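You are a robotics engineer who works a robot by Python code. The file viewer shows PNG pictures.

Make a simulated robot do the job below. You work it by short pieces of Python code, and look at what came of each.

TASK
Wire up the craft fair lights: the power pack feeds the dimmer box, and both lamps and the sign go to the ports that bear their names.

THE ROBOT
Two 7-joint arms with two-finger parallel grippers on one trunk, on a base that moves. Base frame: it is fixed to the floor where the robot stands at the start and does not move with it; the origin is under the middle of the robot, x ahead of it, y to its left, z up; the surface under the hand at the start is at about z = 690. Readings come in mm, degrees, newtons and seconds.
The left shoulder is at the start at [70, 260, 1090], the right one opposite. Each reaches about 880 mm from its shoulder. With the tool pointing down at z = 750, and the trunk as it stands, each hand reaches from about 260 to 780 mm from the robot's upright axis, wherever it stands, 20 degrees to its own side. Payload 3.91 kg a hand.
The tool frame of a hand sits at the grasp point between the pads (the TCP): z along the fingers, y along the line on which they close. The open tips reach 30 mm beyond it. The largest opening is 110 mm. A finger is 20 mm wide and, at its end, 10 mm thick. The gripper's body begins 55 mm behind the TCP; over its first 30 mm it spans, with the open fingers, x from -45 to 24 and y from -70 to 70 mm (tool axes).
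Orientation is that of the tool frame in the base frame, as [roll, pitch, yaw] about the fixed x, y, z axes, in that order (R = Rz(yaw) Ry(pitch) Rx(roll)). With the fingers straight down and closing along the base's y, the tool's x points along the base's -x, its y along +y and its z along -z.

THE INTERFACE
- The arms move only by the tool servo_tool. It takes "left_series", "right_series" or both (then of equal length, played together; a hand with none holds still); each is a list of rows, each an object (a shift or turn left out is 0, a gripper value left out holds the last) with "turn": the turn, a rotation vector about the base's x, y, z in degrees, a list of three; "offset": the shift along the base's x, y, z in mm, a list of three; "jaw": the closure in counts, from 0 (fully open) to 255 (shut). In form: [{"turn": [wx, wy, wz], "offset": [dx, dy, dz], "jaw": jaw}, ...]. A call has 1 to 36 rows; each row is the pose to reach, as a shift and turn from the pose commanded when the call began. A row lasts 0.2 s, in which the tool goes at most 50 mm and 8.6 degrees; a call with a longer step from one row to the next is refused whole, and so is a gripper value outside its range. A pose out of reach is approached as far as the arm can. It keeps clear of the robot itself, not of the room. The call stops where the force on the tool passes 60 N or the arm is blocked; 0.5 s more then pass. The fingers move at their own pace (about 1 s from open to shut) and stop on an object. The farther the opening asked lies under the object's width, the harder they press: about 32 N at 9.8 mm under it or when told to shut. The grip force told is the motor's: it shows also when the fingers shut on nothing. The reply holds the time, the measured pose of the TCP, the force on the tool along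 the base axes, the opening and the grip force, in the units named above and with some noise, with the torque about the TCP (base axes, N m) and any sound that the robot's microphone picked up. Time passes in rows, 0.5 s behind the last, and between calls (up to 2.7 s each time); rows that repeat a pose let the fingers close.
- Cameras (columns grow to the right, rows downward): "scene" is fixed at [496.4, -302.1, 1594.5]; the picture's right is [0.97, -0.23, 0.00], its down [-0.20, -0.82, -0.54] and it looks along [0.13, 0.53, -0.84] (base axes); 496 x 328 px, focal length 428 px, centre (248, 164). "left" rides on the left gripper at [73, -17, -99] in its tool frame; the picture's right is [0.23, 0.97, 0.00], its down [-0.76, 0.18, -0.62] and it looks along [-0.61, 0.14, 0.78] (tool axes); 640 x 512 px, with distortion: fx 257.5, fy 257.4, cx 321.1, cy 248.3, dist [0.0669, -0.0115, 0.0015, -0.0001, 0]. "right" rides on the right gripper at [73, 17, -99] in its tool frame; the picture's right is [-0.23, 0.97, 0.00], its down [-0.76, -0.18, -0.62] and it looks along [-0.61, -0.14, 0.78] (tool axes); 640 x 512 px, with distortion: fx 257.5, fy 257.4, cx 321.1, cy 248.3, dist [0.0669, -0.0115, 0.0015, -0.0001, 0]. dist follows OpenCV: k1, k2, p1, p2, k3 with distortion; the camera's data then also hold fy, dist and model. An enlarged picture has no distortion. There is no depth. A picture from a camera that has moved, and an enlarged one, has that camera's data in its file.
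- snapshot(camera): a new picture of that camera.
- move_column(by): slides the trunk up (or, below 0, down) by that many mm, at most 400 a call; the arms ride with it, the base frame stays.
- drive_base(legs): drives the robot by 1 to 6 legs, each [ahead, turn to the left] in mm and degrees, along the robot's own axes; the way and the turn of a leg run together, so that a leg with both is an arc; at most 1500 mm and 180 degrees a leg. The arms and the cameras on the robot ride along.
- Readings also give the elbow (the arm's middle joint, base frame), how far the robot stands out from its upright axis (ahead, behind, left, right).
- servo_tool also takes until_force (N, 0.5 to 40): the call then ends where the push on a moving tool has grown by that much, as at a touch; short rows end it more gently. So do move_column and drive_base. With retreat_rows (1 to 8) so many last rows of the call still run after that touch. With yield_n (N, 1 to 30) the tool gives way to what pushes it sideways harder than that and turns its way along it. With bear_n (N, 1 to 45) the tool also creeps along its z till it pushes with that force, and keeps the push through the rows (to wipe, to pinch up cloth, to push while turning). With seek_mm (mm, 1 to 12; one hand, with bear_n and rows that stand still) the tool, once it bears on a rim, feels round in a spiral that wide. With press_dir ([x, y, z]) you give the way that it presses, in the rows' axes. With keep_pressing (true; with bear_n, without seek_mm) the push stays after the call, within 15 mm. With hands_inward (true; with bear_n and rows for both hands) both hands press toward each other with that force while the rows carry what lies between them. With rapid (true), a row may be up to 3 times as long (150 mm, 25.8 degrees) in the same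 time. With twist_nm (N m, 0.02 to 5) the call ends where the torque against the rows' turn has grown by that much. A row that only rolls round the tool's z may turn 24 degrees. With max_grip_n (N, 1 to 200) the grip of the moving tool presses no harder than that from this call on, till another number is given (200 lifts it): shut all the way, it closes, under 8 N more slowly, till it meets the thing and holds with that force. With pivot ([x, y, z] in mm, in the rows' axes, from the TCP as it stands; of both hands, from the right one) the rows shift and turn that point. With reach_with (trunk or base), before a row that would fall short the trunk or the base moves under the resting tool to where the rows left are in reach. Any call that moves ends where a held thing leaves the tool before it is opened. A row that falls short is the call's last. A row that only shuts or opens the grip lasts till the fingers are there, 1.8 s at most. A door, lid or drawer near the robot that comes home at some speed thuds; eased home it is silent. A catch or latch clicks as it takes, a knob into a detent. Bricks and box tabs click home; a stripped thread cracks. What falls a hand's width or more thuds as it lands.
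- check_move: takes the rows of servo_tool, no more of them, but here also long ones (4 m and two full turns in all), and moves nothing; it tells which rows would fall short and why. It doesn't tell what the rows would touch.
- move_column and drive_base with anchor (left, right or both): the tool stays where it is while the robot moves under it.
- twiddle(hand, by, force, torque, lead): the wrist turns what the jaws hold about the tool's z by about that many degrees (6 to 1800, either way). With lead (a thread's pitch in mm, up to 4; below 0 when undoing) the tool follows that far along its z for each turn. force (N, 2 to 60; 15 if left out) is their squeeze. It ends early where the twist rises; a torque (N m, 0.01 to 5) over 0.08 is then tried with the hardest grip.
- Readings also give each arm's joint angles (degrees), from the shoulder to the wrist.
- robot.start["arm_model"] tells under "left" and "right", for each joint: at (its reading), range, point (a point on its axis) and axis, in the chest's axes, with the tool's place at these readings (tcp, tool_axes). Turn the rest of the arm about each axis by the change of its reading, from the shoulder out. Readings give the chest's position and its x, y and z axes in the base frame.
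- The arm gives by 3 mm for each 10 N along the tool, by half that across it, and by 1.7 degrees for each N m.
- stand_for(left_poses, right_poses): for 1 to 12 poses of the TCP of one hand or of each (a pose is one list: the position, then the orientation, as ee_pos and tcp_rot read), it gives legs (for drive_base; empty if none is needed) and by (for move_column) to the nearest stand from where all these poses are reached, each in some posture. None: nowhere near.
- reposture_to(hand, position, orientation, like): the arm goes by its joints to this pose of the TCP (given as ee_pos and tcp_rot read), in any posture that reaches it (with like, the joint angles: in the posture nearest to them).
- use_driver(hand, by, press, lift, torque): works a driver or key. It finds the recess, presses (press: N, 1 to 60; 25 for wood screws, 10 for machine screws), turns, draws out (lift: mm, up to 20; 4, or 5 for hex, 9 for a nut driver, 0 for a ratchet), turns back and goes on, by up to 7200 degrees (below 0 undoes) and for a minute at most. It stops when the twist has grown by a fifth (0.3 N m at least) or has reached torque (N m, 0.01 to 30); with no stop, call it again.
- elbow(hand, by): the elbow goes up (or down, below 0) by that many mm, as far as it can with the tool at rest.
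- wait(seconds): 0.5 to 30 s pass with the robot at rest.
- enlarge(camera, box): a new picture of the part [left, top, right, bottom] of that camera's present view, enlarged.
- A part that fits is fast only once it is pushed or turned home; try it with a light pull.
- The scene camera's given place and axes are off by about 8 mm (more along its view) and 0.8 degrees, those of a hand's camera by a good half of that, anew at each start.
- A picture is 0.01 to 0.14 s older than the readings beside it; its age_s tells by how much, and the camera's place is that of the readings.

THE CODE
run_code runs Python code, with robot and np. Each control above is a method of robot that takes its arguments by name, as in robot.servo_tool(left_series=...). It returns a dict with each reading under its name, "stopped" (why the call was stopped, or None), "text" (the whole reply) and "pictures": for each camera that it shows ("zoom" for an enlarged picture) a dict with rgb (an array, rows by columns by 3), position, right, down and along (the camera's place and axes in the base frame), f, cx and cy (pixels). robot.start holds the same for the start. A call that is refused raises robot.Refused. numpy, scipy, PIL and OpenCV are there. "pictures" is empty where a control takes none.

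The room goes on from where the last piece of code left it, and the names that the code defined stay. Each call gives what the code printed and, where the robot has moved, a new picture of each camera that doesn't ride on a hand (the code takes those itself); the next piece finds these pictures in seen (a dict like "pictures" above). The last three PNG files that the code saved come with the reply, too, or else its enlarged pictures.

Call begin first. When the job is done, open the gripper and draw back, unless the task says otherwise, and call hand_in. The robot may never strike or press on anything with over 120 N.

Request:
begin()

```text
The code runs in /workdir/runs/start0.
time: 0.0
left_ee_pos: [474.9, 433.3, 1053.0]
left_tcp_rot: [-180.0, 0.0, -180.0]
left_force: [0.3, 0.5, 0.2]
left_ft_torque: [-0.03, 0.06, -0.02]
left_opening: 109.8
left_finger_force: 0.1
left_joint angles: [-25.6, 141.8, 24.5, 102.1, -65.9, 41.2, 134.5]
left_elbow: [228.9, 483.3, 1355.1]
right_ee_pos: [454.3, -47.8, 1027.6]
right_tcp_rot: [179.9, 0.0, 180.0]
right_force: [-0.3, 0.2, 0.3]
right_ft_torque: [0.01, 0.01, -0.04]
right_opening: 110.0
right_finger_force: 0.0
right_joint angles: [130.3, 7.6, -106.3, 104.3, -69.3, 36.1, -172.5]
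right_elbow: [364.8, -280.0, 1330.1]
trunk travel left (down, up): [-600.0, 340.0]
robot x, y, heading: [-2.7, 1.0, 0.3]
stands out: [529.0, 284.0, 567.0, 346.0]
chest position: [-1.0, -0.6, 1090.1]
chest axes: [[1.0, 0.0, -0.0002], [0.0, 1.0, -0.0002], [0.0002, 0.0002, 1.0]]
at 0 s; pictures: scene
```

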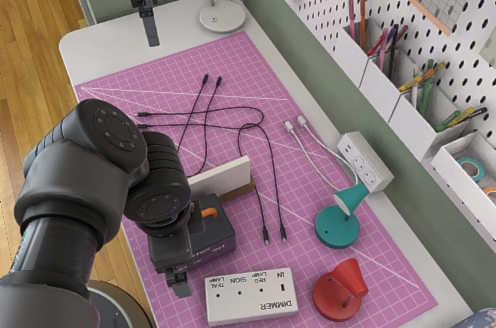

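```python
from PIL import Image
import cv2, json
def save(p, name):
    Image.fromarray(np.asarray(p['rgb']).astype(np.uint8)).save(name)
print(robot.start.keys())
for c in ['left','right']:
    r=robot.snapshot(camera=c)
    p=r['pictures'][c]
    save(p,c+'.png')
    print({k:v for k,v in p.items() if k!='rgb'})
r=robot.enlarge(camera='scene', box=[120,50,420,328])
save(r['pictures']['zoom'],'z.png')
print({k:v for k,v in r['pictures']['zoom'].items() if k!='rgb'}, r['pictures']['zoom']['rgb'].shape)
print(r['text'])
print(robot.start['arm_model'])
```

```text
dict_keys(['stopped', 'text', 'time', 'left_ee_pos', 'left_tcp_rot', 'left_force', 'left_ft_torque', 'left_opening', 'left_finger_force', 'left_joint angles', 'left_elbow', 'right_ee_pos', 'right_tcp_rot', 'right_force', 'right_ft_torque', 'right_opening', 'right_finger_force', 'right_joint angles', 'right_elbow', 'trunk travel left (down, up)', 'robot x, y, heading', 'stands out', 'chest position', 'chest axes', 'pictures', 'arm_model'])
{'position': array([ 401.7,  418. , 1153.2]), 'right': array([-0.2286,  0.9735,  0.0017]), 'down': array([0.7614, 0.1778, 0.6234]), 'along': array([ 0.6066,  0.1439, -0.7819]), 'f': 257.5, 'cx': 321.1, 'cy': 248.3, 'fy': 257.4, 'dist': array([ 0.0669, -0.0115,  0.0015, -0.0001,  0.    ]), 'model': 'radial', 'age_s': 0.029}
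{'position': array([ 379.8,  -32.3, 1127. ]), 'right': array([ 2.263e-01,  9.741e-01, -6.000e-04]), 'down': array([ 0.7617, -0.1765,  0.6235]), 'along': array([ 0.6072, -0.1416, -0.7818]), 'f': 257.5, 'cx': 321.1, 'cy': 248.3, 'fy': 257.4, 'dist': array([ 0.0669, -0.0115,  0.0015, -0.0001,  0.    ]), 'model': 'radial', 'age_s': 0.037}
{'position': array([ 496.4, -302.1, 1594.5]), 'right': array([ 0.9724, -0.2333,  0.    ]), 'down': array([-0.1961, -0.8176, -0.5413]), 'along': array([ 0.1263,  0.5264, -0.8408]), 'f': 504.3, 'cx': 222.0, 'cy': 134.5, 'age_s': 0.125} (328, 496, 3)
1.18 times; it has an f, cx and cy of its own
{'left': {'at': [-25.62, 141.78, 24.5, 102.09, -65.93, 41.2, 134.5], 'range': [[-66.0, 170.0], [-23.0, 147.0], [-147.0, 147.0], [2.0, 144.0], [-84.0, 84.0], [-115.0, 115.0], [-172.0, 172.0]], 'point': [[69.8, 187.6, 0.1], [69.8, 260.0, 0.1], [108.4, 330.2, 80.6], [227.2, 483.9, 263.2], [438.4, 396.6, 212.5], [474.2, 433.0, 154.1], [474.2, 433.0, 99.1]], 'axis': [[0.0, -1.0, -0.0002], [0.9018, 0.0001, -0.4322], [-0.3396, -0.6186, -0.7086], [0.1306, 0.715, -0.6868], [-0.5271, -0.5366, -0.6589], [-0.7134, 0.7008, 0.0], [-0.0002, -0.0003, 1.0]], 'slides': [False, False, False, False, False, False, False], 'tcp': [474.3, 433.1, -35.9], 'tool_axes': [[-1.0, -0.0002, -0.0002], [-0.0002, 1.0, 0.0003], [0.0002, 0.0003, -1.0]]}, 'right': {'at': [130.35, 7.61, -106.26, 104.26, -69.32, 36.13, -172.46], 'range': [[-66.0, 170.0], [-23.0, 147.0], [-147.0, 147.0], [2.0, 144.0], [-84.0, 84.0], [-115.0, 115.0], [-172.0, 172.0]], 'point': [[69.8, -188.0, 0.1], [69.8, -260.3, 0.0], [155.6, -275.4, 72.9], [364.3, -281.0, 238.9], [408.5, -56.1, 191.0], [453.8, -50.1, 128.4], [453.8, -50.0, 73.4]], 'axis': [[0.0, -1.0, -0.0002], [0.6475, 0.0001, -0.762], [0.7553, -0.1326, 0.6418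], [-0.5934, 0.2773, 0.7556], [0.8006, 0.1059, 0.5898], [-0.1314, 0.9913, 0.0004], [0.0003, 0.0004, -1.0]], 'slides': [False, False, False, False, False, False, False], 'tcp': [453.8, -50.0, -61.6], 'tool_axes': [[-1.0, -0.0002, -0.0003], [-0.0002, 1.0, 0.0004], [0.0003, 0.0004, -1.0]]}}
at 0 s; pictures: left.png, right.png, z.png
```

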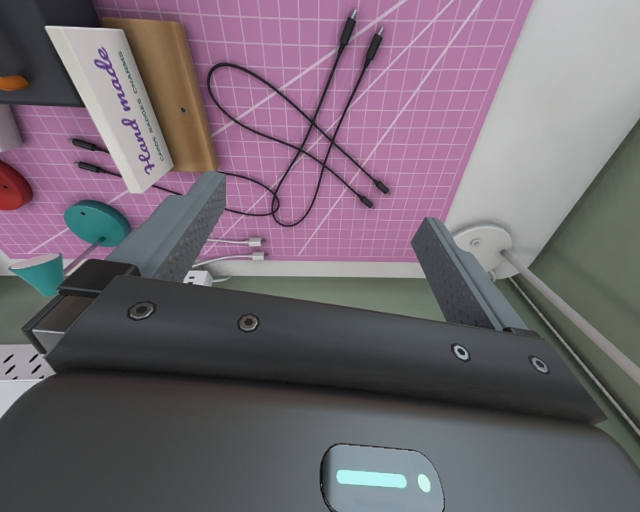

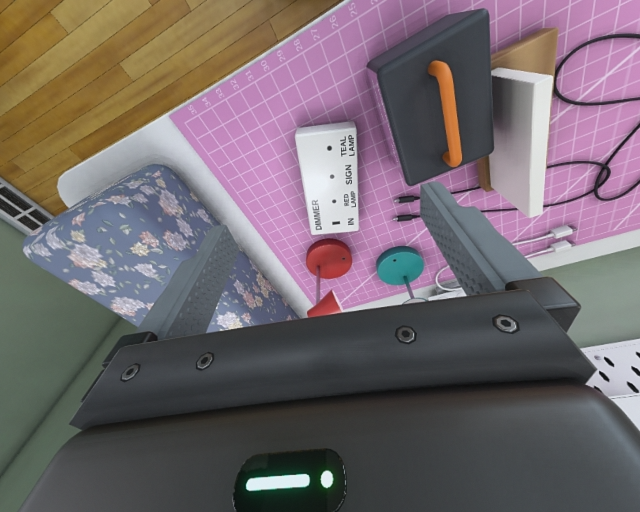

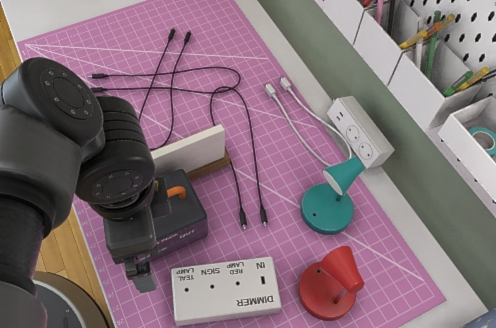

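```python
def zoom(cam, box, name):
    r=robot.enlarge(camera=cam, box=box)
    p=r['pictures']['zoom']; save(p,name); return p
z1=zoom('left',[180,0,430,250],'z1.png')
z2=zoom('right',[280,90,500,310],'z2.png')
z3=zoom('left',[40,80,290,300],'z3.png')
print(z1['rgb'].shape)
```

```text
(512, 640, 3)
at 0 s; pictures: z1.png, z2.png, z3.png
```

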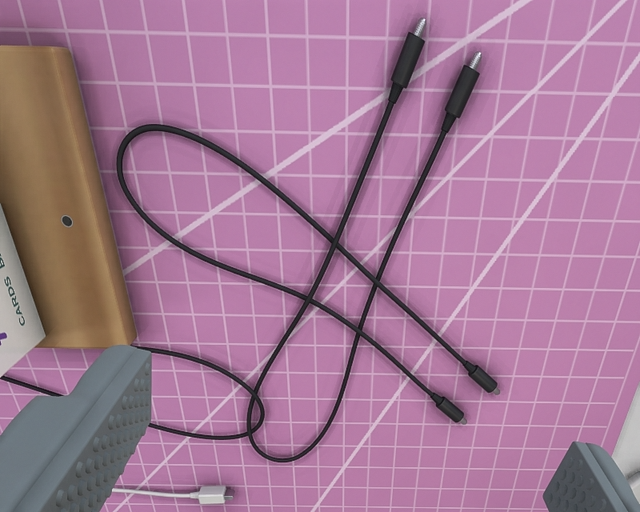

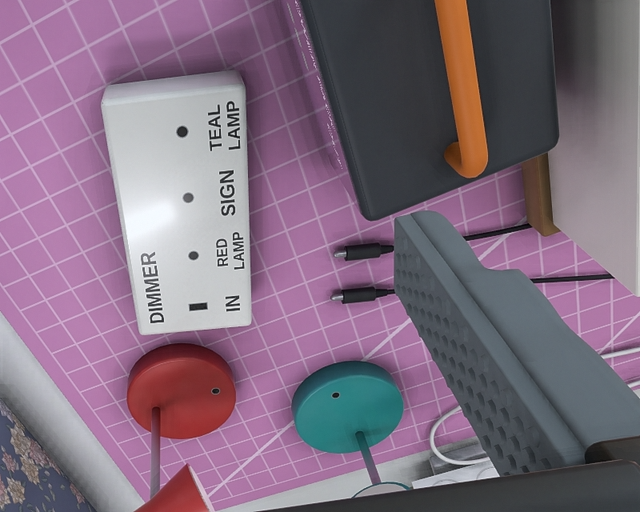

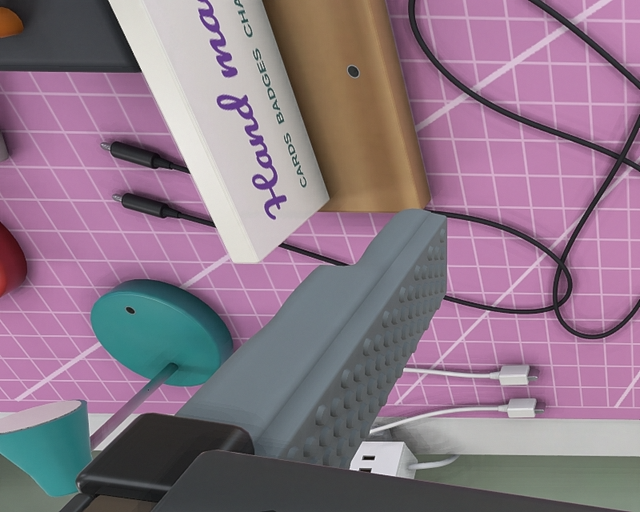

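```python
from scipy.spatial.transform import Rotation as Rot
np.set_printoptions(precision=1, suppress=True, linewidth=150)
def ray(p,u,v):
    if p.get('dist') is not None:
        K=np.array([[p['f'],0,p['cx']],[0,p.get('fy',p['f']),p['cy']],[0,0,1]])
        x,y=cv2.undistortPoints(np.array([[[u,v]]],float),K,np.array(p['dist'],float)).ravel()
    else:
        x,y=(u-p['cx'])/p['f'],(v-p['cy'])/p.get('fy',p['f'])
    d=np.array(p['along'])+x*np.array(p['right'])+y*np.array(p['down'])
    return np.array(p['position'],float), d/np.linalg.norm(d)
def onz(p,u,v,z):
    o,d=ray(p,u,v); return o+d*(z-o[2])/d[2]
def tri(obs):
    A=np.zeros((3,3));b=np.zeros(3);rs=[]
    for p,u,v in obs:
        o,d=ray(p,u,v);M=np.eye(3)-np.outer(d,d);A+=M;b+=M@o;rs.append((o,M))
    X=np.linalg.solve(A,b)
    return X,np.array([np.linalg.norm(M@(X-o)) for o,M in rs])
def proj(p,X):
    X=np.atleast_2d(X)-np.array(p['position'])
    z=X@np.array(p['along']);x=X@np.array(p['right'])/z;y=X@np.array(p['down'])/z
    if p.get('dist') is not None:
        k1,k2,p1,p2,k3=p['dist'];r2=x*x+y*y;g=1+k1*r2+k2*r2*r2+k3*r2**3
        x,y=x*g+2*p1*x*y+p2*(r2+2*x*x), y*g+p1*(r2+2*y*y)+2*p2*x*y
    return np.stack([p['cx']+p['f']*x,p['cy']+p.get('fy',p['f'])*y],-1)
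print('teal sock',tri([(z2,335,395),(z3,130,310)]))
print('plug tips',tri([(z2,335,254),(z3,102,146)]),tri([(z2,332,296),(z3,114,197)]))
for n,(u,v) in dict(teal=(182,131),sign=(188,197),red=(193,255),IN=(198,306),redl=(215,391)).items(): print(n,onz(z2,u,v,720))
for n,(u,v) in dict(a=(422,20),b=(477,54),c=(498,392),d=(465,422),w=(232,496)).items(): print(n,onz(z1,u,v,695))
print('sign',onz(z1,67,221,710))
for k in seen: print(k)
```

```text
teal sock (array([767.6,  37.2, 710.4]), array([2.2, 2.2]))
plug tips (array([632.3,  47.8, 695.7]), array([2., 2.])) (array([672.1,  43.4, 694.8]), array([1.6, 1.6]))
teal [506.9 -49.2 720. ]
sign [552.  -54.4 720. ]
red [597.2 -59.9 720. ]
IN [642.2 -64.9 720. ]
redl [732.9 -67.2 720. ]
a [368.2 455.3 695. ]
b [375.8 494.7 695. ]
c [595.2 600.3 695. ]
d [631.4 581.9 695. ]
w [770.  375.6 695. ]
sign [532.9 236.3 710. ]
scene
at 0 s; pictures: none, as the robot has not moved
```

```python
last={'r':robot.start}
def upd(r):
    last['r']=r; return r
def pose(h,r=None):
    r=r or last['r']
    return np.array(r[h+'_ee_pos'],float), Rot.from_euler('xyz',r[h+'_tcp_rot'],degrees=True)
R0=Rot.from_matrix(np.array([[-1,0,0],[0,1,0],[0,0,-1.]]))
def Rz(a): return Rot.from_euler('z',a,degrees=True)
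def rv(ax,a):
    ax=np.array(ax,float); return Rot.from_rotvec(ax/np.linalg.norm(ax)*np.radians(a))
def eul(R): return [float(x) for x in R.as_euler('xyz',degrees=True)]
def mkrows(h,pos,R=None,step=40,astep=7,jaw=None,hold=1,base=None):
    p0,r0=base or pose(h)
    d=np.array(pos,float)-p0 if pos is not None else np.zeros(3)
    w=np.degrees((R*r0.inv()).as_rotvec()) if R is not None else np.zeros(3)
    n=int(max(1,np.ceil(np.linalg.norm(d)/step),np.ceil(np.linalg.norm(w)/astep)))
    rows=[]
    for i in list(range(1,n+1))+[n]*hold:
        row={'offset':(d*i/n).tolist(),'turn':(w*i/n).tolist()}
        if jaw is not None: row['jaw']=jaw
        rows.append(row)
    return rows
def st(h=None,r=None):
    r=r or last['r']
    for k in ([h] if h else ['left','right']):
        print(k,'pos',np.array(r[k+'_ee_pos']),'rot',np.array(r[k+'_tcp_rot']),'F',np.array(r[k+'_force']),'T',r[k+'_ft_torque'],'open',r[k+'_opening'],'ff',r[k+'_finger_force'],'J',np.round(r[k+'_joint angles']).astype(int),'elb',np.round(r[k+'_elbow']).astype(int),'stopped',r['stopped'])
def chk(h,pos,R=None):
    rows=mkrows(h,pos,R,hold=0)
    if len(rows)>36: rows=mkrows(h,pos,R,step=80,astep=14,hold=0)
    r=robot.check_move(**{h+'_series':rows}); return r['text']
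def goto(h,pos,R=None,step=40,astep=7,jaw=None,hold=1,quiet=False,**kw):
    rows=mkrows(h,pos,R,step,astep,jaw,hold)
    r=upd(robot.servo_tool(**{h+'_series':rows},**kw))
    if not quiet or r['stopped']: st(h)
    return r
def snap(c,name=None):
    r=robot.snapshot(camera=c); p=r['pictures'][c]
    if name: save(p,name)
    return p
for yaw in [0,45,90]:
    print(yaw,chk('right',[450,-250,1000],Rz(yaw)*R0))
```

```text
0 right hand would fall short: row 4, 5, 6 (row 4: joint 3, 7 at its end (1 is at the shoulder); short by 12.0 mm and 0.0 degrees; another posture of the arm reaches the last pose; with reach_with the robot looks for a place from which the rows are in reach)
45 right hand would fall short: row 2, 3, 4, 5, 6, 7 (row 2: joint 3, 7 at its end (1 is at the shoulder); short by 10.0 mm and 2.0 degrees; another posture of the arm reaches the last pose; with reach_with the robot looks for a place from which the rows are in reach)
90 right hand would fall short: row 3, 4, 5, 6, 7, 8, 9, 10, 11, 12, 13 (row 3: joint 3, 7 at its end (1 is at the shoulder); short by 18.0 mm and 7.0 degrees; another posture of the arm reaches the last pose; with reach_with the robot looks for a place from which the rows are in reach)
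at 0 s; pictures: scene
```

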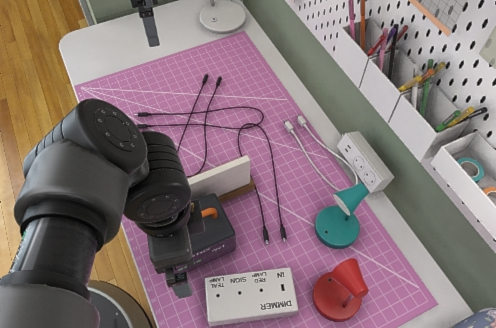

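```python
from scipy.optimize import least_squares
AM=robot.start['arm_model']
def chest(r=None):
    r=r or last['r']
    return np.array(r['chest position'],float), np.array(r['chest axes'],float).T
def fk(h,q,full=False,ch=None):
    m=AM[h];R=np.eye(3);t=np.zeros(3);pts=[]
    for i in range(7):
        a=np.array(m['axis'][i]);a=a/np.linalg.norm(a);p=np.array(m['point'][i])
        pts.append(R@p+t)
        th=np.radians(q[i]-m['at'][i])
        K=np.array([[0,-a[2],a[1]],[a[2],0,-a[0]],[-a[1],a[0],0]])
        Ri=np.eye(3)+np.sin(th)*K+(1-np.cos(th))*K@K
        t=R@(p-Ri@p)+t;R=R@Ri
    c,C=ch or chest()
    P=C@(R@np.array(m['tcp'])+t)+c;Rt=C@R@np.array(m['tool_axes']).T
    if full: return P,Rt,np.array([C@x+c for x in pts])
    return P,Rt
RNG=np.array(AM['left']['range'])
def ik(h,pos,R,q0,w=0.02,ch=None,margin=3):
    Rm=R.as_matrix();q0=np.clip(np.array(q0,float),RNG[:,0]+margin+.1,RNG[:,1]-margin-.1)
    def f(q):
        P,Rt=fk(h,q,ch=ch)
        return np.r_[P-pos,np.degrees(Rot.from_matrix(Rt@Rm.T).as_rotvec())*3,w*(q-q0)]
    s=least_squares(f,q0,bounds=(RNG[:,0]+margin,RNG[:,1]-margin),max_nfev=60)
    return s.x,np.linalg.norm(s.fun[:6])
def ikall(h,pos,R,n=25,ch=None,seed=0):
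    rs=np.random.RandomState(seed);out=[]
    for i in range(n):
        q0=RNG[:,0]+(RNG[:,1]-RNG[:,0])*(0.1+0.8*rs.rand(7))
        q,e=ik(h,np.array(pos,float),R,q0,w=0.003,ch=ch)
        if e<1.5:
            mg=np.min(np.minimum(q-RNG[:,0],RNG[:,1]-q))
            out.append((mg,q,fk(h,q,True,ch)[2][3]))
    out.sort(key=lambda x:-x[0]);return out
for h in ['left','right']:
    print(fk(h,robot.start[h+'_joint angles'])[0])
import time
t=time.time()
for yaw in [0,90]:
    print('yaw',yaw)
    for mg,q,e in ikall('right',[450,-250,1000],Rz(yaw)*R0): print(round(mg),q,e)
print(time.time()-t)
```

```text
[ 473.4  432.3 1054.2]
[ 452.7  -50.8 1027.8]
yaw 0
yaw 90
3 [-50.9 144.   69.5 119.3 -77.9  28.8  80.7] [ 326.6 -459.8 1285.7]
3 [-50.9 144.   69.5 119.3 -77.9  28.8  80.7] [ 326.6 -459.8 1285.7]
3 [-50.9 144.   69.5 119.3 -77.9  28.8  80.7] [ 326.6 -459.8 1285.7]
3 [-50.9 144.   69.5 119.3 -77.9  28.8  80.7] [ 326.6 -459.8 1285.7]
3 [ 126.8   36.6 -106.8  119.1  -81.    28.3   80.4] [ 331.8 -462.6 1275.6]
3 [ 126.8   36.6 -106.8  119.1  -81.    28.3   80.4] [ 331.8 -462.6 1275.6]
3 [ 126.8   36.6 -106.8  119.1  -81.    28.3   80.4] [ 331.8 -462.6 1275.6]
4.198564052581787
at 0 s; pictures: none, as the robot has not moved
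```

```python
L0=snap('left');R0p=snap('right')
r=upd(robot.move_column(by=150));st()
print(r['chest position'])
L1=snap('left','l.png');R1=snap('right','r.png')
for yaw in [0,45,90]:
    print('yaw',yaw)
    for mg,q,e in ikall('right',[420,-230,950],Rz(yaw)*R0,n=15)[:6]: print(round(mg),q,e)
```

```text
left pos [ 475.5  433.3 1202.5] rot [-180.    0. -180.] F [ 0.5 -0.1  0.7] T [0.03, 0.02, 0.01] open 109.8 ff 0.1 J [-26 142  25 102 -66  41 134] elb [ 226  485 1503] stopped None
right pos [ 454.8  -48.4 1178.7] rot [179.9  -0.1 180. ] F [ 0.2  0.6 -0.4] T [-0.03, 0.03, -0.02] open 110.0 ff 0.1 J [ 130    8 -106  104  -70   36 -173] elb [ 365 -279 1480] stopped None
[1.1, 0.1, 1239.7]
yaw 0
yaw 45
5 [  95.5   35.9 -103.7  126.6  -78.9   -2.6  134.9] [ 394.4 -457.7 1263.5]
3 [  93.8   36.2 -101.1  126.5  -81.    -2.8  134.8] [ 394.  -459.1 1255.2]
yaw 90
6 [  95.9   35.8 -104.3  126.6  -78.5   -2.6   89.9] [ 394.4 -457.4 1265.3]
3 [  93.8   36.2 -101.1  126.5  -81.    -2.8   89.8] [ 394.  -459.2 1255.3]
3 [  93.8   36.2 -101.1  126.5  -81.    -2.8   89.8] [ 394.  -459.2 1255.2]
3 [  93.8   36.2 -101.1  126.5  -81.    -2.8   89.8] [ 394.  -459.2 1255.2]
at 2 s; pictures: scene, l.png, r.png
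```

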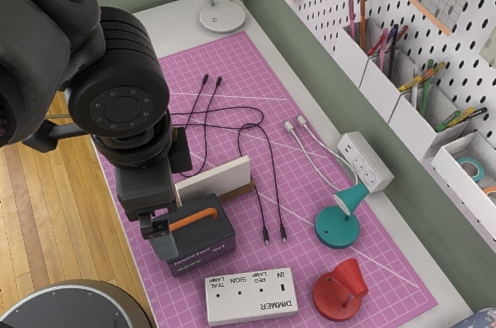

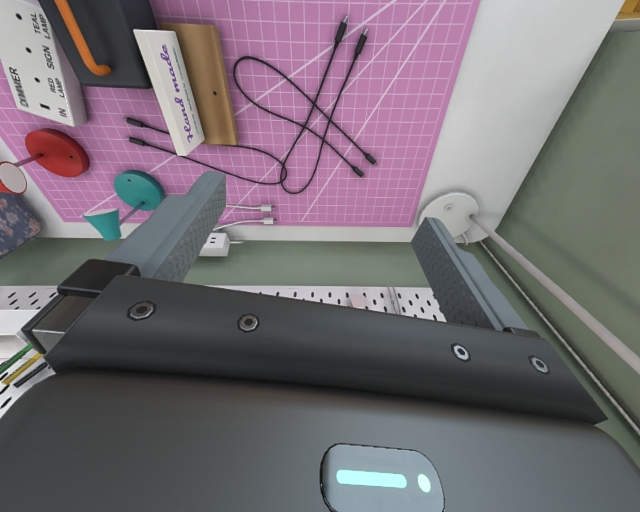

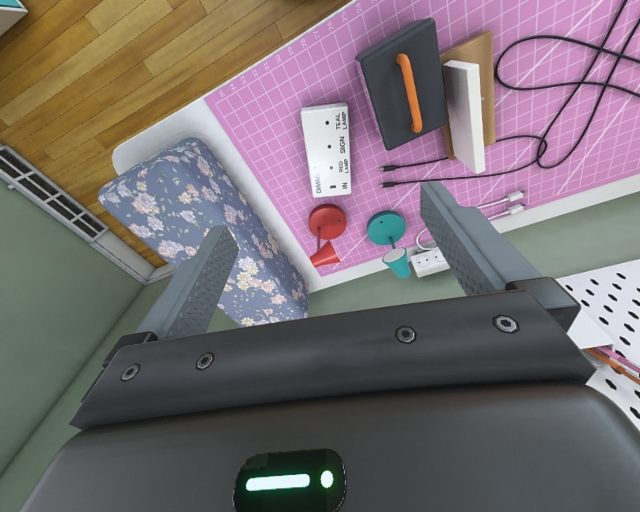

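```python
s1=zoom('scene',[150,200,250,290],'z1.png')
s2=zoom('scene',[270,100,410,220],'z2.png')
s3=zoom('scene',[190,230,380,328],'z3.png')
```

```text
at 2 s; pictures: z1.png, z2.png, z3.png
```

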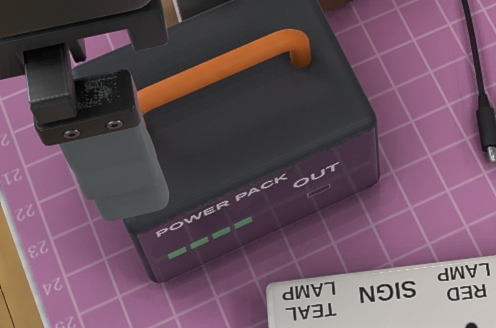

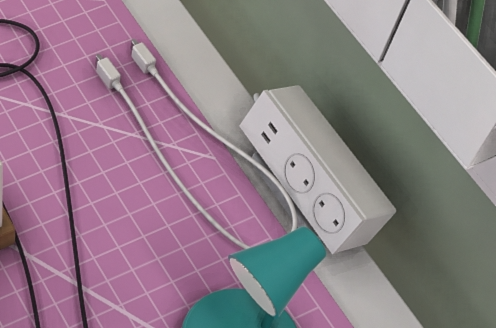

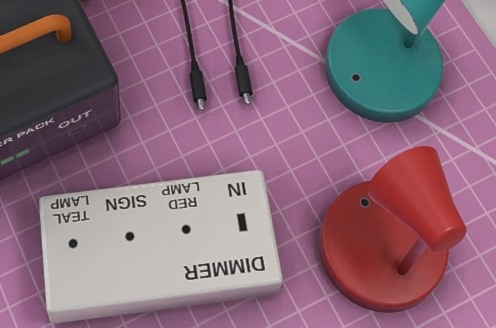

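```python
S=seen['scene']
for n,(u,v) in dict(matFL=(75,86),matBL=(245,32),matBR=(438,305),tabFL=(60,40),tabF=(90,140),tabF2=(158,325),wall1=(235,5),wall2=(455,300),desklamp=(222,17),strip1=(340,150),strip2=(368,195),wplug1=(287,122),wplug2=(299,116),a=(206,74),b=(220,77),c=(138,114),d=(138,127),e=(267,243),f=(285,240)).items(): print(n,onz(S,u,v,692))
print('teal top',tri([(S,362,186),(R1,403,277),(L1,113,238)]))
print('red top',tri([(S,360,290),(R1,338,250)]))
print('sign top corner',tri([(S,247,156),(R1,484,171),(L1,181,155)]))
print('sign top corner',tri([(R1,464,62),(L1,140,31)]))
print('handle',tri([(S,212,209),(R1,417,131),(L1,97,72)]))
print('pack corner',tri([(S,235,234),(R1,384,149)]))
print('dimmer IN',tri([(S,283,287),(R1,333,187),(L1,44,109)]))
print('dimmer teal',tri([(S,218,295),(R1,327,123),(L1,19,22)]))
print('pillow',tri([(R0p,163,165),(R1,193,139)]),tri([(R0p,24,245),(R1,98,197)]))
```

```text
matFL [214.9 634.4 692. ]
matBL [737.6 743.5 692. ]
matBR [ 933.6 -166.6  692. ]
tabFL [173.8 841.1 692. ]
tabF [249.1 431.3 692. ]
tabF2 [364.9 -70.9 692. ]
wall1 [735.9 880.  692. ]
wall2 [ 972.8 -165.5  692. ]
desklamp [681.9 830.7 692. ]
strip1 [871.4 249.4 692. ]
strip2 [891.3 109.8 692. ]
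wplug1 [764.8 368.7 692. ]
wplug2 [802.2 381.  692. ]
a [585.9 593.7 692. ]
b [623.  572.5 692. ]
c [379.2 489.6 692. ]
d [374.8 444.9 692. ]
e [624.2  48.  692. ]
f [665.5  45.5 692. ]
teal top (array([827.1,  60.6, 848.2]), array([7.5, 9.2, 5.4]))
red top (array([777.9, -98.6, 762.5]), array([19.8, 19.8]))
sign top corner (array([620.8, 206.1, 821.9]), array([6.2, 5.2, 2. ]))
sign top corner (array([459.3, 163.8, 800.5]), array([1.3, 1.3]))
handle (array([524.6,  97.1, 816. ]), array([7.6, 7.1, 2.8]))
pack corner (array([553.1,  42.3, 797.2]), array([1.9, 1.9]))
dimmer IN (array([631.3, -64.7, 734.1]), array([6.2, 3.1, 3.1]))
dimmer teal (array([501.1, -50.1, 733.4]), array([6.8, 2.7, 4.1]))
pillow (array([ 488.2, -350.4,  662.2]), array([1.7, 1.7])) (array([ 516.3, -493.8,  822.2]), array([0.9, 0.9]))
at 2 s; pictures: none, as the robot has not moved
```

```python
print(chk('left',[420,480,830],R0))
print(chk('left',[700,400,830],R0))
```

```text
left hand would fall short: row 10 (row 10: joint 1 at its end (1 is at the shoulder); short by 7.0 mm and 0.0 degrees; another posture of the arm reaches the last pose; with reach_with the robot looks for a place from which the rows are in reach)
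left hand would fall short: row 7, 8, 9, 10, 11 (row 7: joint 1, 2 at its end (1 is at the shoulder); short by 25.0 mm and 0.0 degrees; another posture of the arm reaches the last pose; with reach_with the robot looks for a place from which the rows are in reach)
at 2 s; pictures: scene
```

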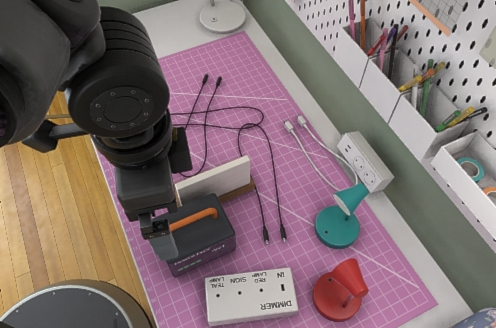

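```python
def show(h,pos,R,n=20,k=5,ch=None):
    o=ikall(h,pos,R,n=n,ch=ch)
    for mg,q,e in o[:k]: print('  ',round(mg),q,e)
    return o
for pos in [[450,450,900],[450,450,800],[700,400,830]]:
    print(pos);show('left',pos,R0)
for pos in [[450,-250,900],[600,-50,850]]:
    print(pos);show('right',pos,R0)
```

```text
[450, 450, 900]
   5 [107.1  -0.3 133.3 108.3  44.3   4.2 167. ] [ 438.9  281.1 1330.7]
   5 [106.9  -0.5 132.9 108.3  44.8   4.1 167.1] [ 439.3  279.8 1329.4]
   3 [103.7  -3.1 127.4 107.8  51.4   2.7 169. ] [ 443.8  264.2 1310.8]
   3 [103.7  -3.1 127.4 107.8  51.3   2.7 169. ] [ 443.8  264.2 1310.8]
   3 [103.7  -3.1 127.4 107.8  51.3   2.7 169. ] [ 443.8  264.2 1310.8]
[450, 450, 800]
   3 [ 96.7   5.5 144.   98.8  35.3  -0.7 169. ] [ 446.1  314.8 1258. ]
   3 [ 96.7   5.5 144.   98.8  35.3  -0.7 169. ] [ 446.1  314.8 1258. ]
   3 [ 96.7   5.5 144.   98.8  35.3  -0.7 169. ] [ 446.1  314.8 1258. ]
   3 [ 96.7   5.5 144.   98.8  35.3  -0.7 169. ] [ 446.1  314.8 1258. ]
   3 [ 96.7   5.5 144.   98.8  35.3  -0.7 169. ] [ 446.1  314.8 1258. ]
[700, 400, 830]
   27 [ 57.   10.8   6.8  30.   -1.6 -87.7 -11.1] [ 398.9  334.3 1063.5]
   27 [ 57.6   9.5   6.5  29.1   9.6 -87.2 -21.2] [ 402.   326.2 1066.1]
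   22 [ 59.8  13.7   5.1  23.7 -23.2 -83.9   8.6] [ 403.5  352.5 1081.5]
   20 [ 61.5   7.8   7.9  21.5  25.9 -82.5 -36.3] [ 414.5  315.8 1088. ]
   12 [ 64.4  15.3   0.2  14.1 -30.8 -77.6  16.3] [ 413.5  359.8 1109.9]
[450, -250, 900]
[600, -50, 850]
   6 [  37.9  -13.5  -17.8   69.     2.2 -108.8   20.1] [ 318.8 -162.6  969.3]
   6 [  37.8  -14.1  -15.1   68.9   -4.7 -108.9   25. ] [ 318.  -160.2  969.4]
   6 [  39.   -12.3  -24.5   67.9   19.6 -109.1    8. ] [ 323.6 -167.1  972.2]
   5 [  40.6  -11.7  -29.8   65.7   34.4 -109.7   -2.7] [ 330.5 -168.5  978.4]
   5 [  42.1  -11.6  -33.4   63.3   44.7 -110.3  -10.4] [ 336.4 -167.6  984.7]
at 2 s; pictures: none, as the robot has not moved
```

```python
r=upd(robot.move_column(by=130));st()
print(r['chest position'])
Ry=lambda a: Rot.from_euler('y',a,degrees=True)
Rx=lambda a: Rot.from_euler('x',a,degrees=True)
for h,pos in [('left',[450,400,1050]),('right',[450,-250,1050])]:
    for t in [20,35]:
        q,e=ik(h,np.array(pos,float),Ry(-t)*R0,[20,10,0,90,0,-90,0]); print(h,t,q,e,fk(h,q,True)[2][3])
# wall plane, bins
w1=np.array([736,880.]);w2=np.array([973,-165.]);dw=(w1-w2)/np.linalg.norm(w1-w2);nw=np.array([-dw[1],dw[0]]);print(nw)
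def onwall(p,u,v,off):
    o,d=ray(p,u,v);t=(off-(o[:2]-w2)@nw)/(d[:2]@nw);return o+t*d
for uv in [(334,50),(358,88),(412,160),(436,162),(345,25),(440,130)]: print(uv,onwall(S,*uv,0),onwall(S,*uv,70))
```

```text
left pos [ 475.4  433.2 1333. ] rot [-180.    -0.1 -180. ] F [-0.4 -0.2 -0.2] T [0.03, 0.01, -0.03] open 109.8 ff 0.0 J [-26 142  24 102 -66  41 134] elb [ 230  480 1634] stopped None
right pos [ 455.2  -48.5 1307.3] rot [179.9   0.  180. ] F [0.  0.  0.2] T [0.02, 0.0, 0.02] open 110.0 ff 0.0 J [ 130    8 -106  104  -69   36 -172] elb [ 366 -282 1608] stopped None
[1.2, 0.9, 1370.0]
left 20 [  12.2   -4.1   28.8  128.1    0.3 -112.   -29.4] 25.143859374240535 [ 177.7  248.7 1005.9]
left 35 [  10.5   -3.7   26.5  131.4   23.7 -109.2  -48.2] 0.02809975952754121 [ 167.   250.3 1002.8]
right 20 [  45.2   42.3  -85.4  135.    81.  -112.     6.2] 20.71233588729777 [ 286.  -491.5 1160. ]
right 35 [   2.1    3.6   -4.9  137.     1.6 -103.9    4.6] 0.004961953587805338 [ 115.5 -280.9  993.6]
[-1.  -0.2]
(334, 50) [853.2 363.  930.4] [ 802.8  269.  1024.3]
(358, 88) [876.1 262.5 907.3] [ 822.4  182.6 1004.5]
(412, 160) [919.1  72.8 889.7] [859.3  19.8 989.3]
(436, 162) [928.6  31.  941.6] [ 867.5  -16.1 1033.9]
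(345, 25) [ 856.9  346.9 1010.9] [ 805.9  255.1 1093.4]
(440, 130) [ 922.8   56.5 1006.7] [ 862.5    5.8 1089.8]
at 5 s; pictures: scene
```

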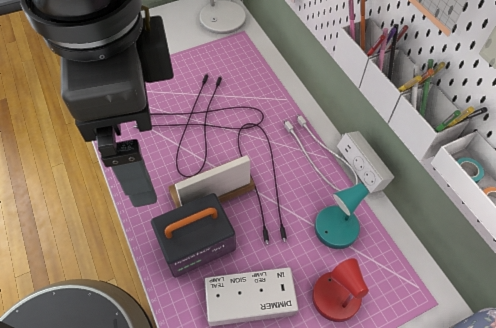

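```python
def repost(h,pos,R,q0):
    q,e=ik(h,np.array(pos,float),R,q0)
    assert e<1,(q,e)
    r=upd(robot.reposture_to(hand=h,position=[float(x) for x in pos],orientation=eul(R),like=[float(x) for x in q]));st(h);return r
try:
    repost('right',[480,-280,1050],Ry(-35)*R0,[5,10,0,130,0,-100,0])
    repost('left',[480,400,1050],Ry(-35)*R0,[5,15,0,130,0,-100,0])
except robot.Refused as e: print(e)
L2=snap('left','l.png');R2=snap('right','r.png')
```

```text
it found no way there; nothing moved
at 5 s; pictures: scene, l.png, r.png
```

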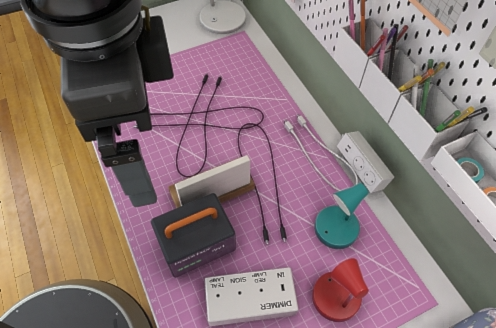

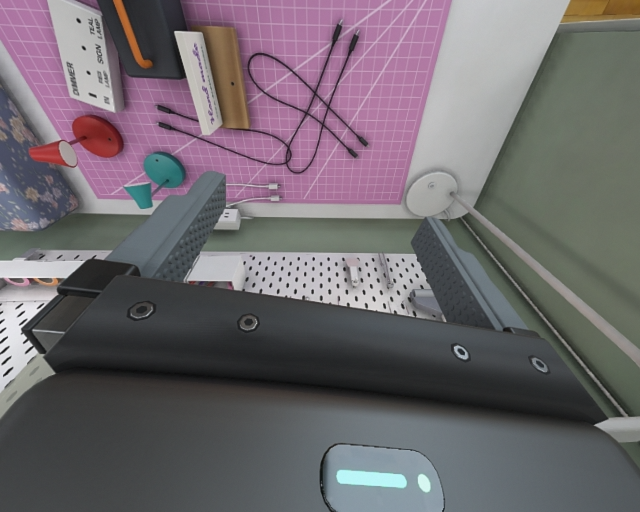

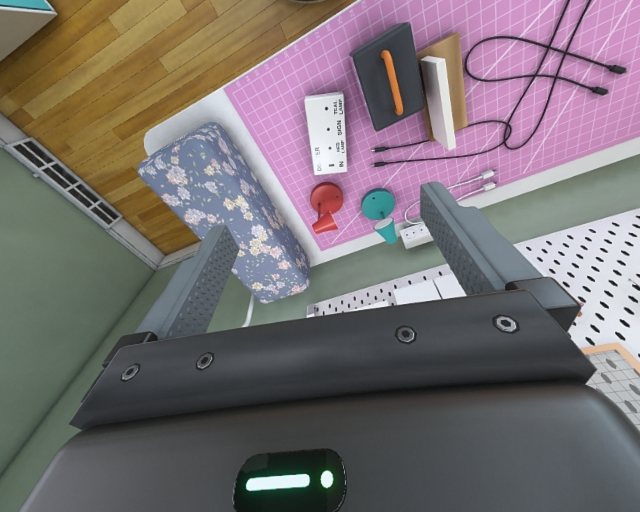

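```python
def pathdev(h,q0,q1):
    P=np.array([fk(h,np.array(q0)+(np.array(q1)-np.array(q0))*s)[0] for s in np.linspace(0,1,21)])
    a,b=P[0],P[-1];t=np.clip((P-a)@(b-a)/max(1e-6,(b-a)@(b-a)),0,1)
    return np.max(np.linalg.norm(P-a-t[:,None]*(b-a),axis=1)), min(a[2],b[2])-P[:,2].min(), P.min(0),P.max(0)
for h,sg in [('right',-1),('left',1)]:
    qc=last['r'][h+'_joint angles']
    for pos in [[480,280,1050],[550,200,1000],[550,350,1100],[600,260,1200],[500,100,1100]]:
        for t in [35,60]:
            P=np.array([pos[0],pos[1]*sg,pos[2]],float)
            q,e=ik(h,P,Ry(-t)*R0,[10,10,0,120,0,-90,0])
            print(h,pos,t,q,round(e,1),pathdev(h,qc,q))
```

```text
right [480, 280, 1050] 35 [   6.     0.9    1.6  131.9    7.  -103.    -7.8] 0.0 (np.float64(265.72313144640975), np.float64(0.0), array([ 383.2, -280. , 1050. ]), array([ 602.7,  199.5, 1438.8]))
right [480, 280, 1050] 60 [ -8.4  13.2  -4.1 133.8  -2.4 -64.7  15.9] 0.0 (np.float64(229.869557448325), np.float64(0.0), array([ 365.7, -280. , 1050. ]), array([ 552.9,  165.8, 1343.8]))
right [550, 200, 1000] 35 [ 13.1   7.5 -17.9 113.7   2.6 -90.6  16.8] 0.0 (np.float64(240.0757695646558), np.float64(0.0), array([ 431.2, -200. , 1000. ]), array([ 632.9,  189.7, 1345.6]))
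right [550, 200, 1000] 60 [ -0.5  -3.4 -13.1 115.5  22.4 -53.7 -14.8] 0.0 (np.float64(288.41711178168885), np.float64(0.0), array([ 352.5, -200. , 1000. ]), array([ 619.8,  221.3, 1405.9]))
right [550, 350, 1100] 35 [  22.5   -0.3   14.9  120.9    9.  -108.9  -23.1] 0.0 (np.float64(300.56277435758795), np.float64(0.0), array([ 407.3, -350. , 1100. ]), array([ 666.8,  201.8, 1542.3]))
right [550, 350, 1100] 60 [ 10.5  35.5   0.1 125.7 -50.7 -60.8  75.3] 0.1 (np.float64(125.1021933334214), np.float64(0.0), array([ 440., -350., 1100.]), array([ 589.7,   70.3, 1307.2]))
right [600, 260, 1200] 35 [  34.8    0.     0.   117.7    0.  -112.    -0.1] 19.0 (np.float64(294.6928029649908), np.float64(0.0), array([ 427.1, -260. , 1192.7]), array([ 660.7,  201.3, 1524.3]))
right [600, 260, 1200] 60 [ 24.8   1.   -1.3 126.1   2.6 -90.9  -1. ] 0.0 (np.float64(281.5975720391421), np.float64(0.0), array([ 389.7, -260. , 1200. ]), array([ 633.7,  201. , 1499.9]))
right [500, 100, 1100] 35 [  25.4    7.3  -38.   125.8   -0.7 -112.    39.2] 5.9 (np.float64(233.61472268537935), np.float64(0.0), array([ 437. , -100.2, 1097.5]), array([ 554.8,  184.6, 1316.3]))
right [500, 100, 1100] 60 [  33.3   19.   -50.7  129.2  -49.4 -102.4  101.4] 0.1 (np.float64(162.7221401813386), np.float64(0.0), array([ 454.9, -100. , 1100. ]), array([ 518.1,   89.7, 1307.2]))
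left [480, 280, 1050] 35 [   6.     1.     1.3  131.9    6.7 -103.    -7.2] 0.0 (np.float64(176.64808838699417), np.float64(0.07720724285877623), array([ 475.6,  280. , 1049.9]), array([ 543.2,  536.1, 1332.5]))
left [480, 280, 1050] 60 [ -8.5  12.4  -4.  133.8  -1.9 -64.8  14.7] 0.0 (np.float64(135.102270061765), np.float64(0.0), array([ 475.6,  280. , 1050. ]), array([ 500.8,  497.1, 1332.5]))
left [550, 200, 1000] 35 [ 13.2   7.7 -18.4 113.7   2.6 -90.6  17.2] 0.0 (np.float64(238.01617415579517), np.float64(11.35720222259306), array([475.6, 200. , 988.6]), array([ 563.1,  575.6, 1332.5]))
left [550, 200, 1000] 60 [ -0.5  -3.6 -13.2 115.5  22.8 -53.6 -15.2] 0.0 (np.float64(181.84364800845694), np.float64(4.557151813626433), array([475.6, 200. , 995.4]), array([ 552.7,  514.6, 1332.5]))
left [550, 350, 1100] 35 [  22.4   -0.3   14.6  121.     8.9 -108.9  -22.8] 0.0 (np.float64(213.35221137897554), np.float64(0.0), array([ 475.6,  350. , 1100. ]), array([ 568.7,  617.5, 1332.5]))
left [550, 350, 1100] 60 [ 10.5  33.1   2.3 125.8 -53.2 -61.3  74.5] 0.1 (np.float64(160.08107380983114), np.float64(6.595041258902711), array([ 471.7,  350. , 1093.4]), array([ 550. ,  549.1, 1332.5]))
left [600, 260, 1200] 35 [  34.8    0.    -0.2  117.8    0.1 -112.     0.2] 19.0 (np.float64(210.4403161922138), np.float64(17.176699261621707), array([ 475.6,  260. , 1175.5]), array([ 617.1,  598.8, 1332.5]))
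left [600, 260, 1200] 60 [ 24.8   1.3  -1.8 126.1   2.4 -90.9  -0.2] 0.0 (np.float64(164.55772000474568), np.float64(11.882769559990948), array([ 475.6,  260. , 1188.1]), array([ 606.3,  537.2, 1332.5]))
left [500, 100, 1100] 35 [  25.5    7.3  -38.4  125.7   -0.5 -112.    39.4] 6.0 (np.float64(253.53015129262096), np.float64(56.70063617721439), array([ 475.6,  100.2, 1040.8]), array([ 553.3,  571.1, 1332.5]))
left [500, 100, 1100] 60 [  33.5   18.9  -51.   129.1  -49.2 -102.6  101.4] 0.1 (np.float64(297.5048049573843), np.float64(107.70951612712145), array([437. , 100. , 992.3]), array([ 512.1,  596.6, 1332.5]))
at 5 s; pictures: none, as the robot has not moved
```

```python
for a in [('left',[480,300,1050],Ry(-60)*R0,[-8,13,-4,133,-2,-65,15]),('right',[550,-350,1100],Ry(-60)*R0,[10.5,35.5,0.1,125.7,-50.7,-60.8,75.3]),('right',[480,-300,1050],Ry(-60)*R0,[-8,13,-4,133,-2,-65,15])]:
    try: repost(*a)
    except robot.Refused as e: print(e)
L3=snap('left','l.png');R3=snap('right','r.png')
```

```text
left pos [ 480.8  299.7 1049. ] rot [179.7  60.2 179.4] F [-0.6 -0.8 -0.6] T [-0.01, 0.0, -0.01] open 109.8 ff 0.1 J [  0  42 -33 133  25 -63  28] elb [  93  498 1076] stopped None
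right pos [ 550.4 -350.7 1100.8] rot [ 180.    60.1 -179.9] F [-0.6 -0.1  0.2] T [0.03, 0.0, 0.0] open 110.0 ff 0.0 J [ 13  47 -14 126 -38 -60  80] elb [ 161 -531 1122] stopped None
right pos [ 480.  -299.7 1049.5] rot [ 179.9   60.1 -179.8] F [0.8 0.1 0.3] T [-0.01, -0.04, 0.02] open 110.0 ff 0.1 J [ -8  23  -5 133  -8 -63  30] elb [  48 -402 1020] stopped None
at 15 s; pictures: scene, l.png, r.png
```

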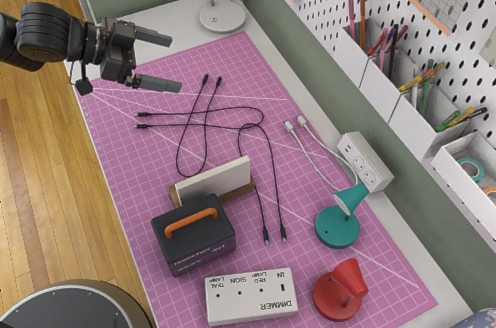

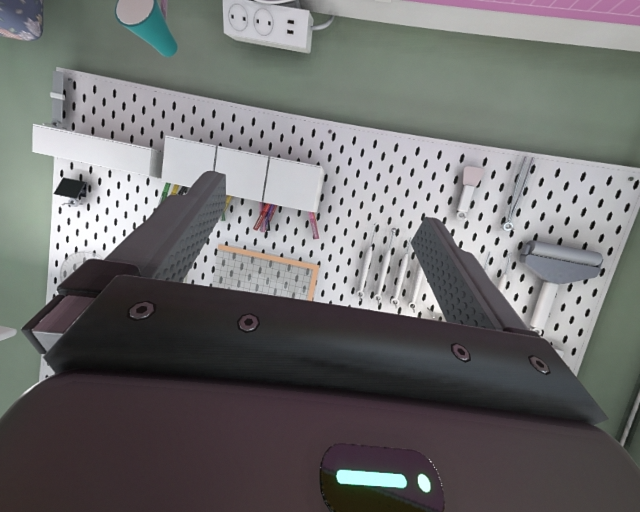

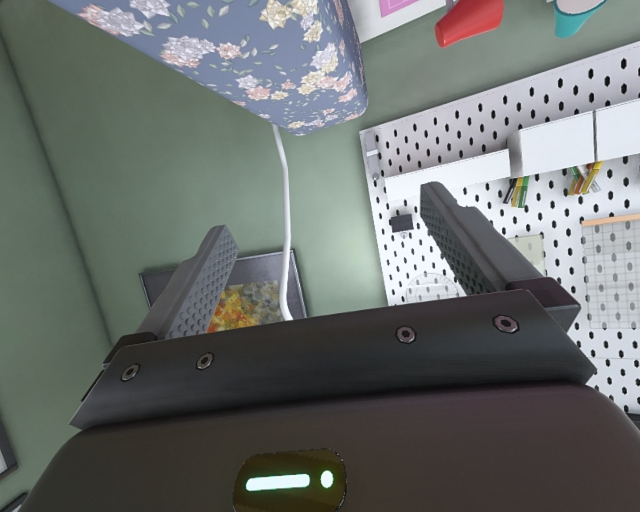

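```python
S0=seen['scene']
print(chk('left',[560,450,860],R0))
```

```text
every row is in reach
at 15 s; pictures: scene
```

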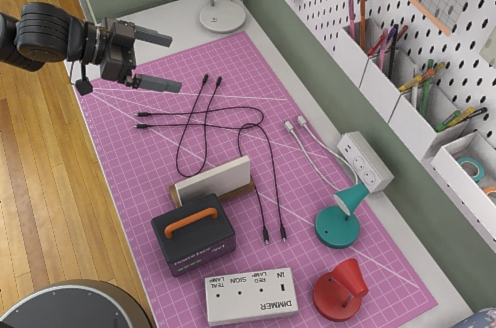

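```python
s1=zoom('scene',[165,95,265,161],'z1.png')
s2=zoom('scene',[125,60,325,200],'z2.png')
```

```text
at 15 s; pictures: z1.png, z2.png
```

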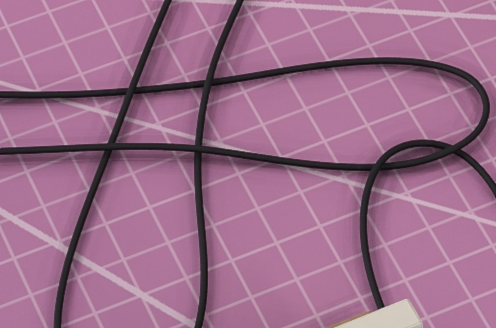

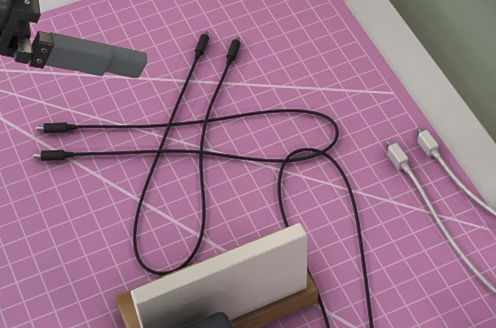

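```python
goto('left',[540,460,900],Ry(-20)*R0)
goto('left',[560,460,830],R0)
LA=snap('left','l.png')
print(proj(LA,[[510,470,695],[545,470,695],[650,410,695],[600,590,695]]))
```

```text
left pos [539.9 461.5 901.3] rot [-179.8   19.9 -179.5] F [-0.1  0.2  0.5] T [0.02, 0.01, 0.01] open 109.8 ff 0.0 J [ 36  53 -45  83 -60 -32  94] elb [ 228  549 1183] stopped None
left pos [559.1 459.1 831.2] rot [179.7   0.  180. ] F [0.1 0.8 0.2] T [-0.01, 0.02, 0.0] open 109.8 ff 0.0 J [ 52  34 -55  35 -69 -26  76] elb [ 337  452 1180] stopped None
[[346.1  89. ]
 [334.3 136.4]
 [255.5 223.4]
 [430.8 216.6]]
at 18 s; pictures: scene, l.png
```

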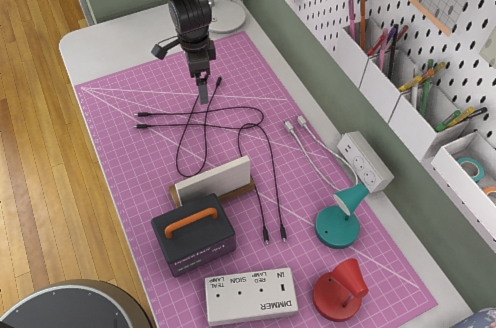

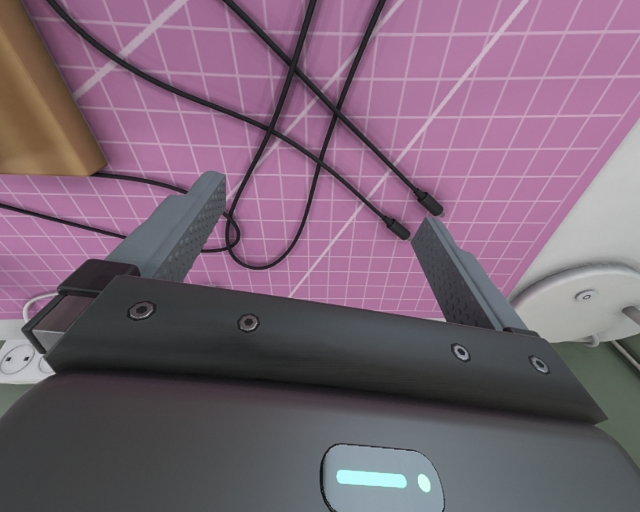

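```python
def zoomg(cam,box,name,g=0.55):
    p=robot.enlarge(camera=cam,box=[int(x) for x in box])['pictures']['zoom']
    Image.fromarray((255*(p['rgb']/255.)**g).astype(np.uint8)).save(name);return p
a=zoomg('left',[240,55,380,175],'z1.png')
a=zoomg('left',[190,190,300,280],'z2.png')
a=zoomg('left',[360,170,467,255],'z3.png')
```

```text
at 18 s; pictures: z1.png, z2.png, z3.png
```

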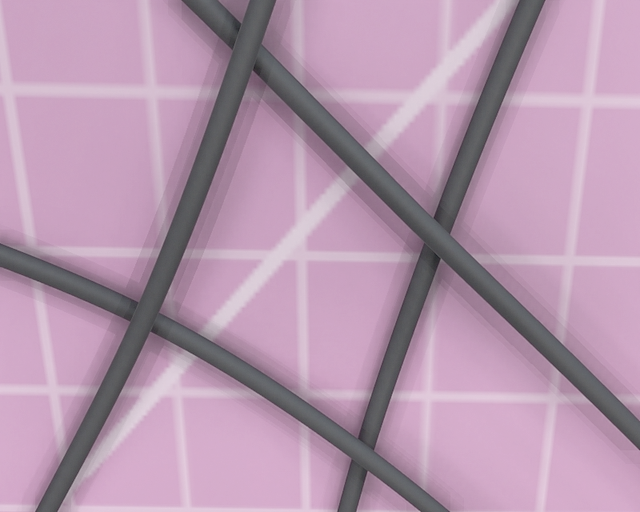

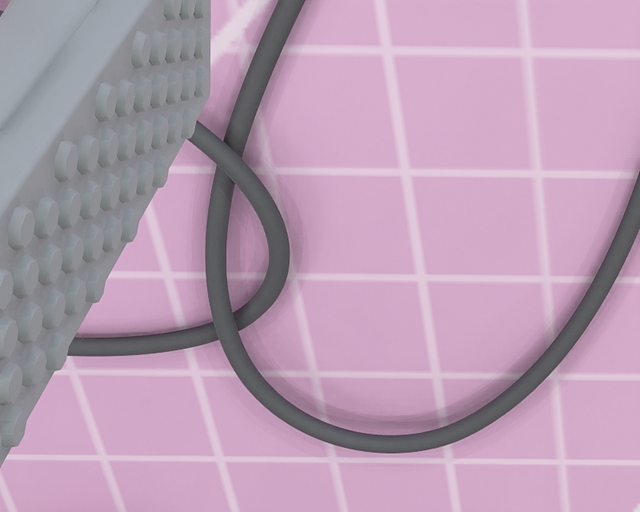

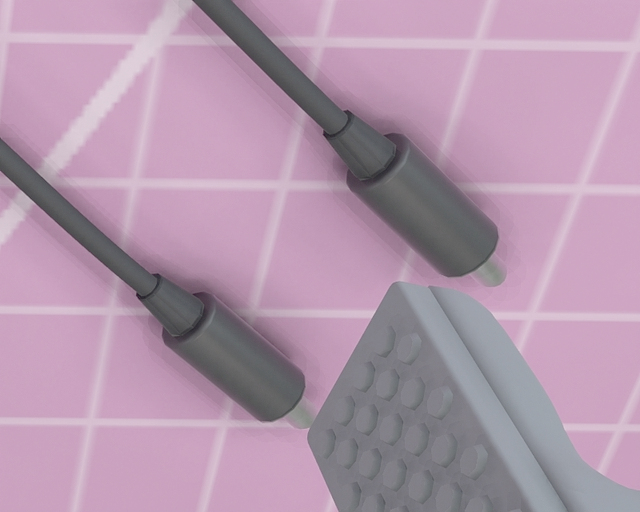

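```python
def rect(p,x0,x1,y0,y1,z,s=1.0):
    # image: rows = x from x1 (top) to x0, cols = y from y1 (left) to y0
    xs=np.arange(x1,x0,-s);ys=np.arange(y1,y0,-s)
    X,Y=np.meshgrid(xs,ys,indexing='ij')
    P=np.stack([X.ravel(),Y.ravel(),np.full(X.size,z)],1)
    uv=proj(p,P).astype(np.float32).reshape(len(xs),len(ys),2)
    return cv2.remap(np.asarray(p['rgb']),uv[...,0],uv[...,1],cv2.INTER_CUBIC)
def grid_on(im,x1,y1,s,step=100):
    im=im.copy()
    for x in range(-1000,1500,step):
        r_=int((x1-x)/s)
        if 0<=r_<im.shape[0]: cv2.line(im,(0,r_),(im.shape[1],r_),(255,255,0),1);cv2.putText(im,str(x),(2,r_-2),0,0.4,(0,0,255),1)
    for y in range(-1000,1500,step):
        c=int((y1-y)/s)
        if 0<=c<im.shape[1]: cv2.line(im,(c,0),(c,im.shape[0]),(255,255,0),1);cv2.putText(im,str(y),(c+2,12),0,0.4,(0,0,255),1)
    return im
Image.fromarray(grid_on(rect(S0,200,1000,-250,850,692,1.0),1000,850,1.0)).save('a.png')
Image.fromarray(grid_on(rect(LA,450,800,250,700,692,0.5),800,700,0.5)).save('b.png')
```

```text
at 18 s; pictures: a.png, b.png
```

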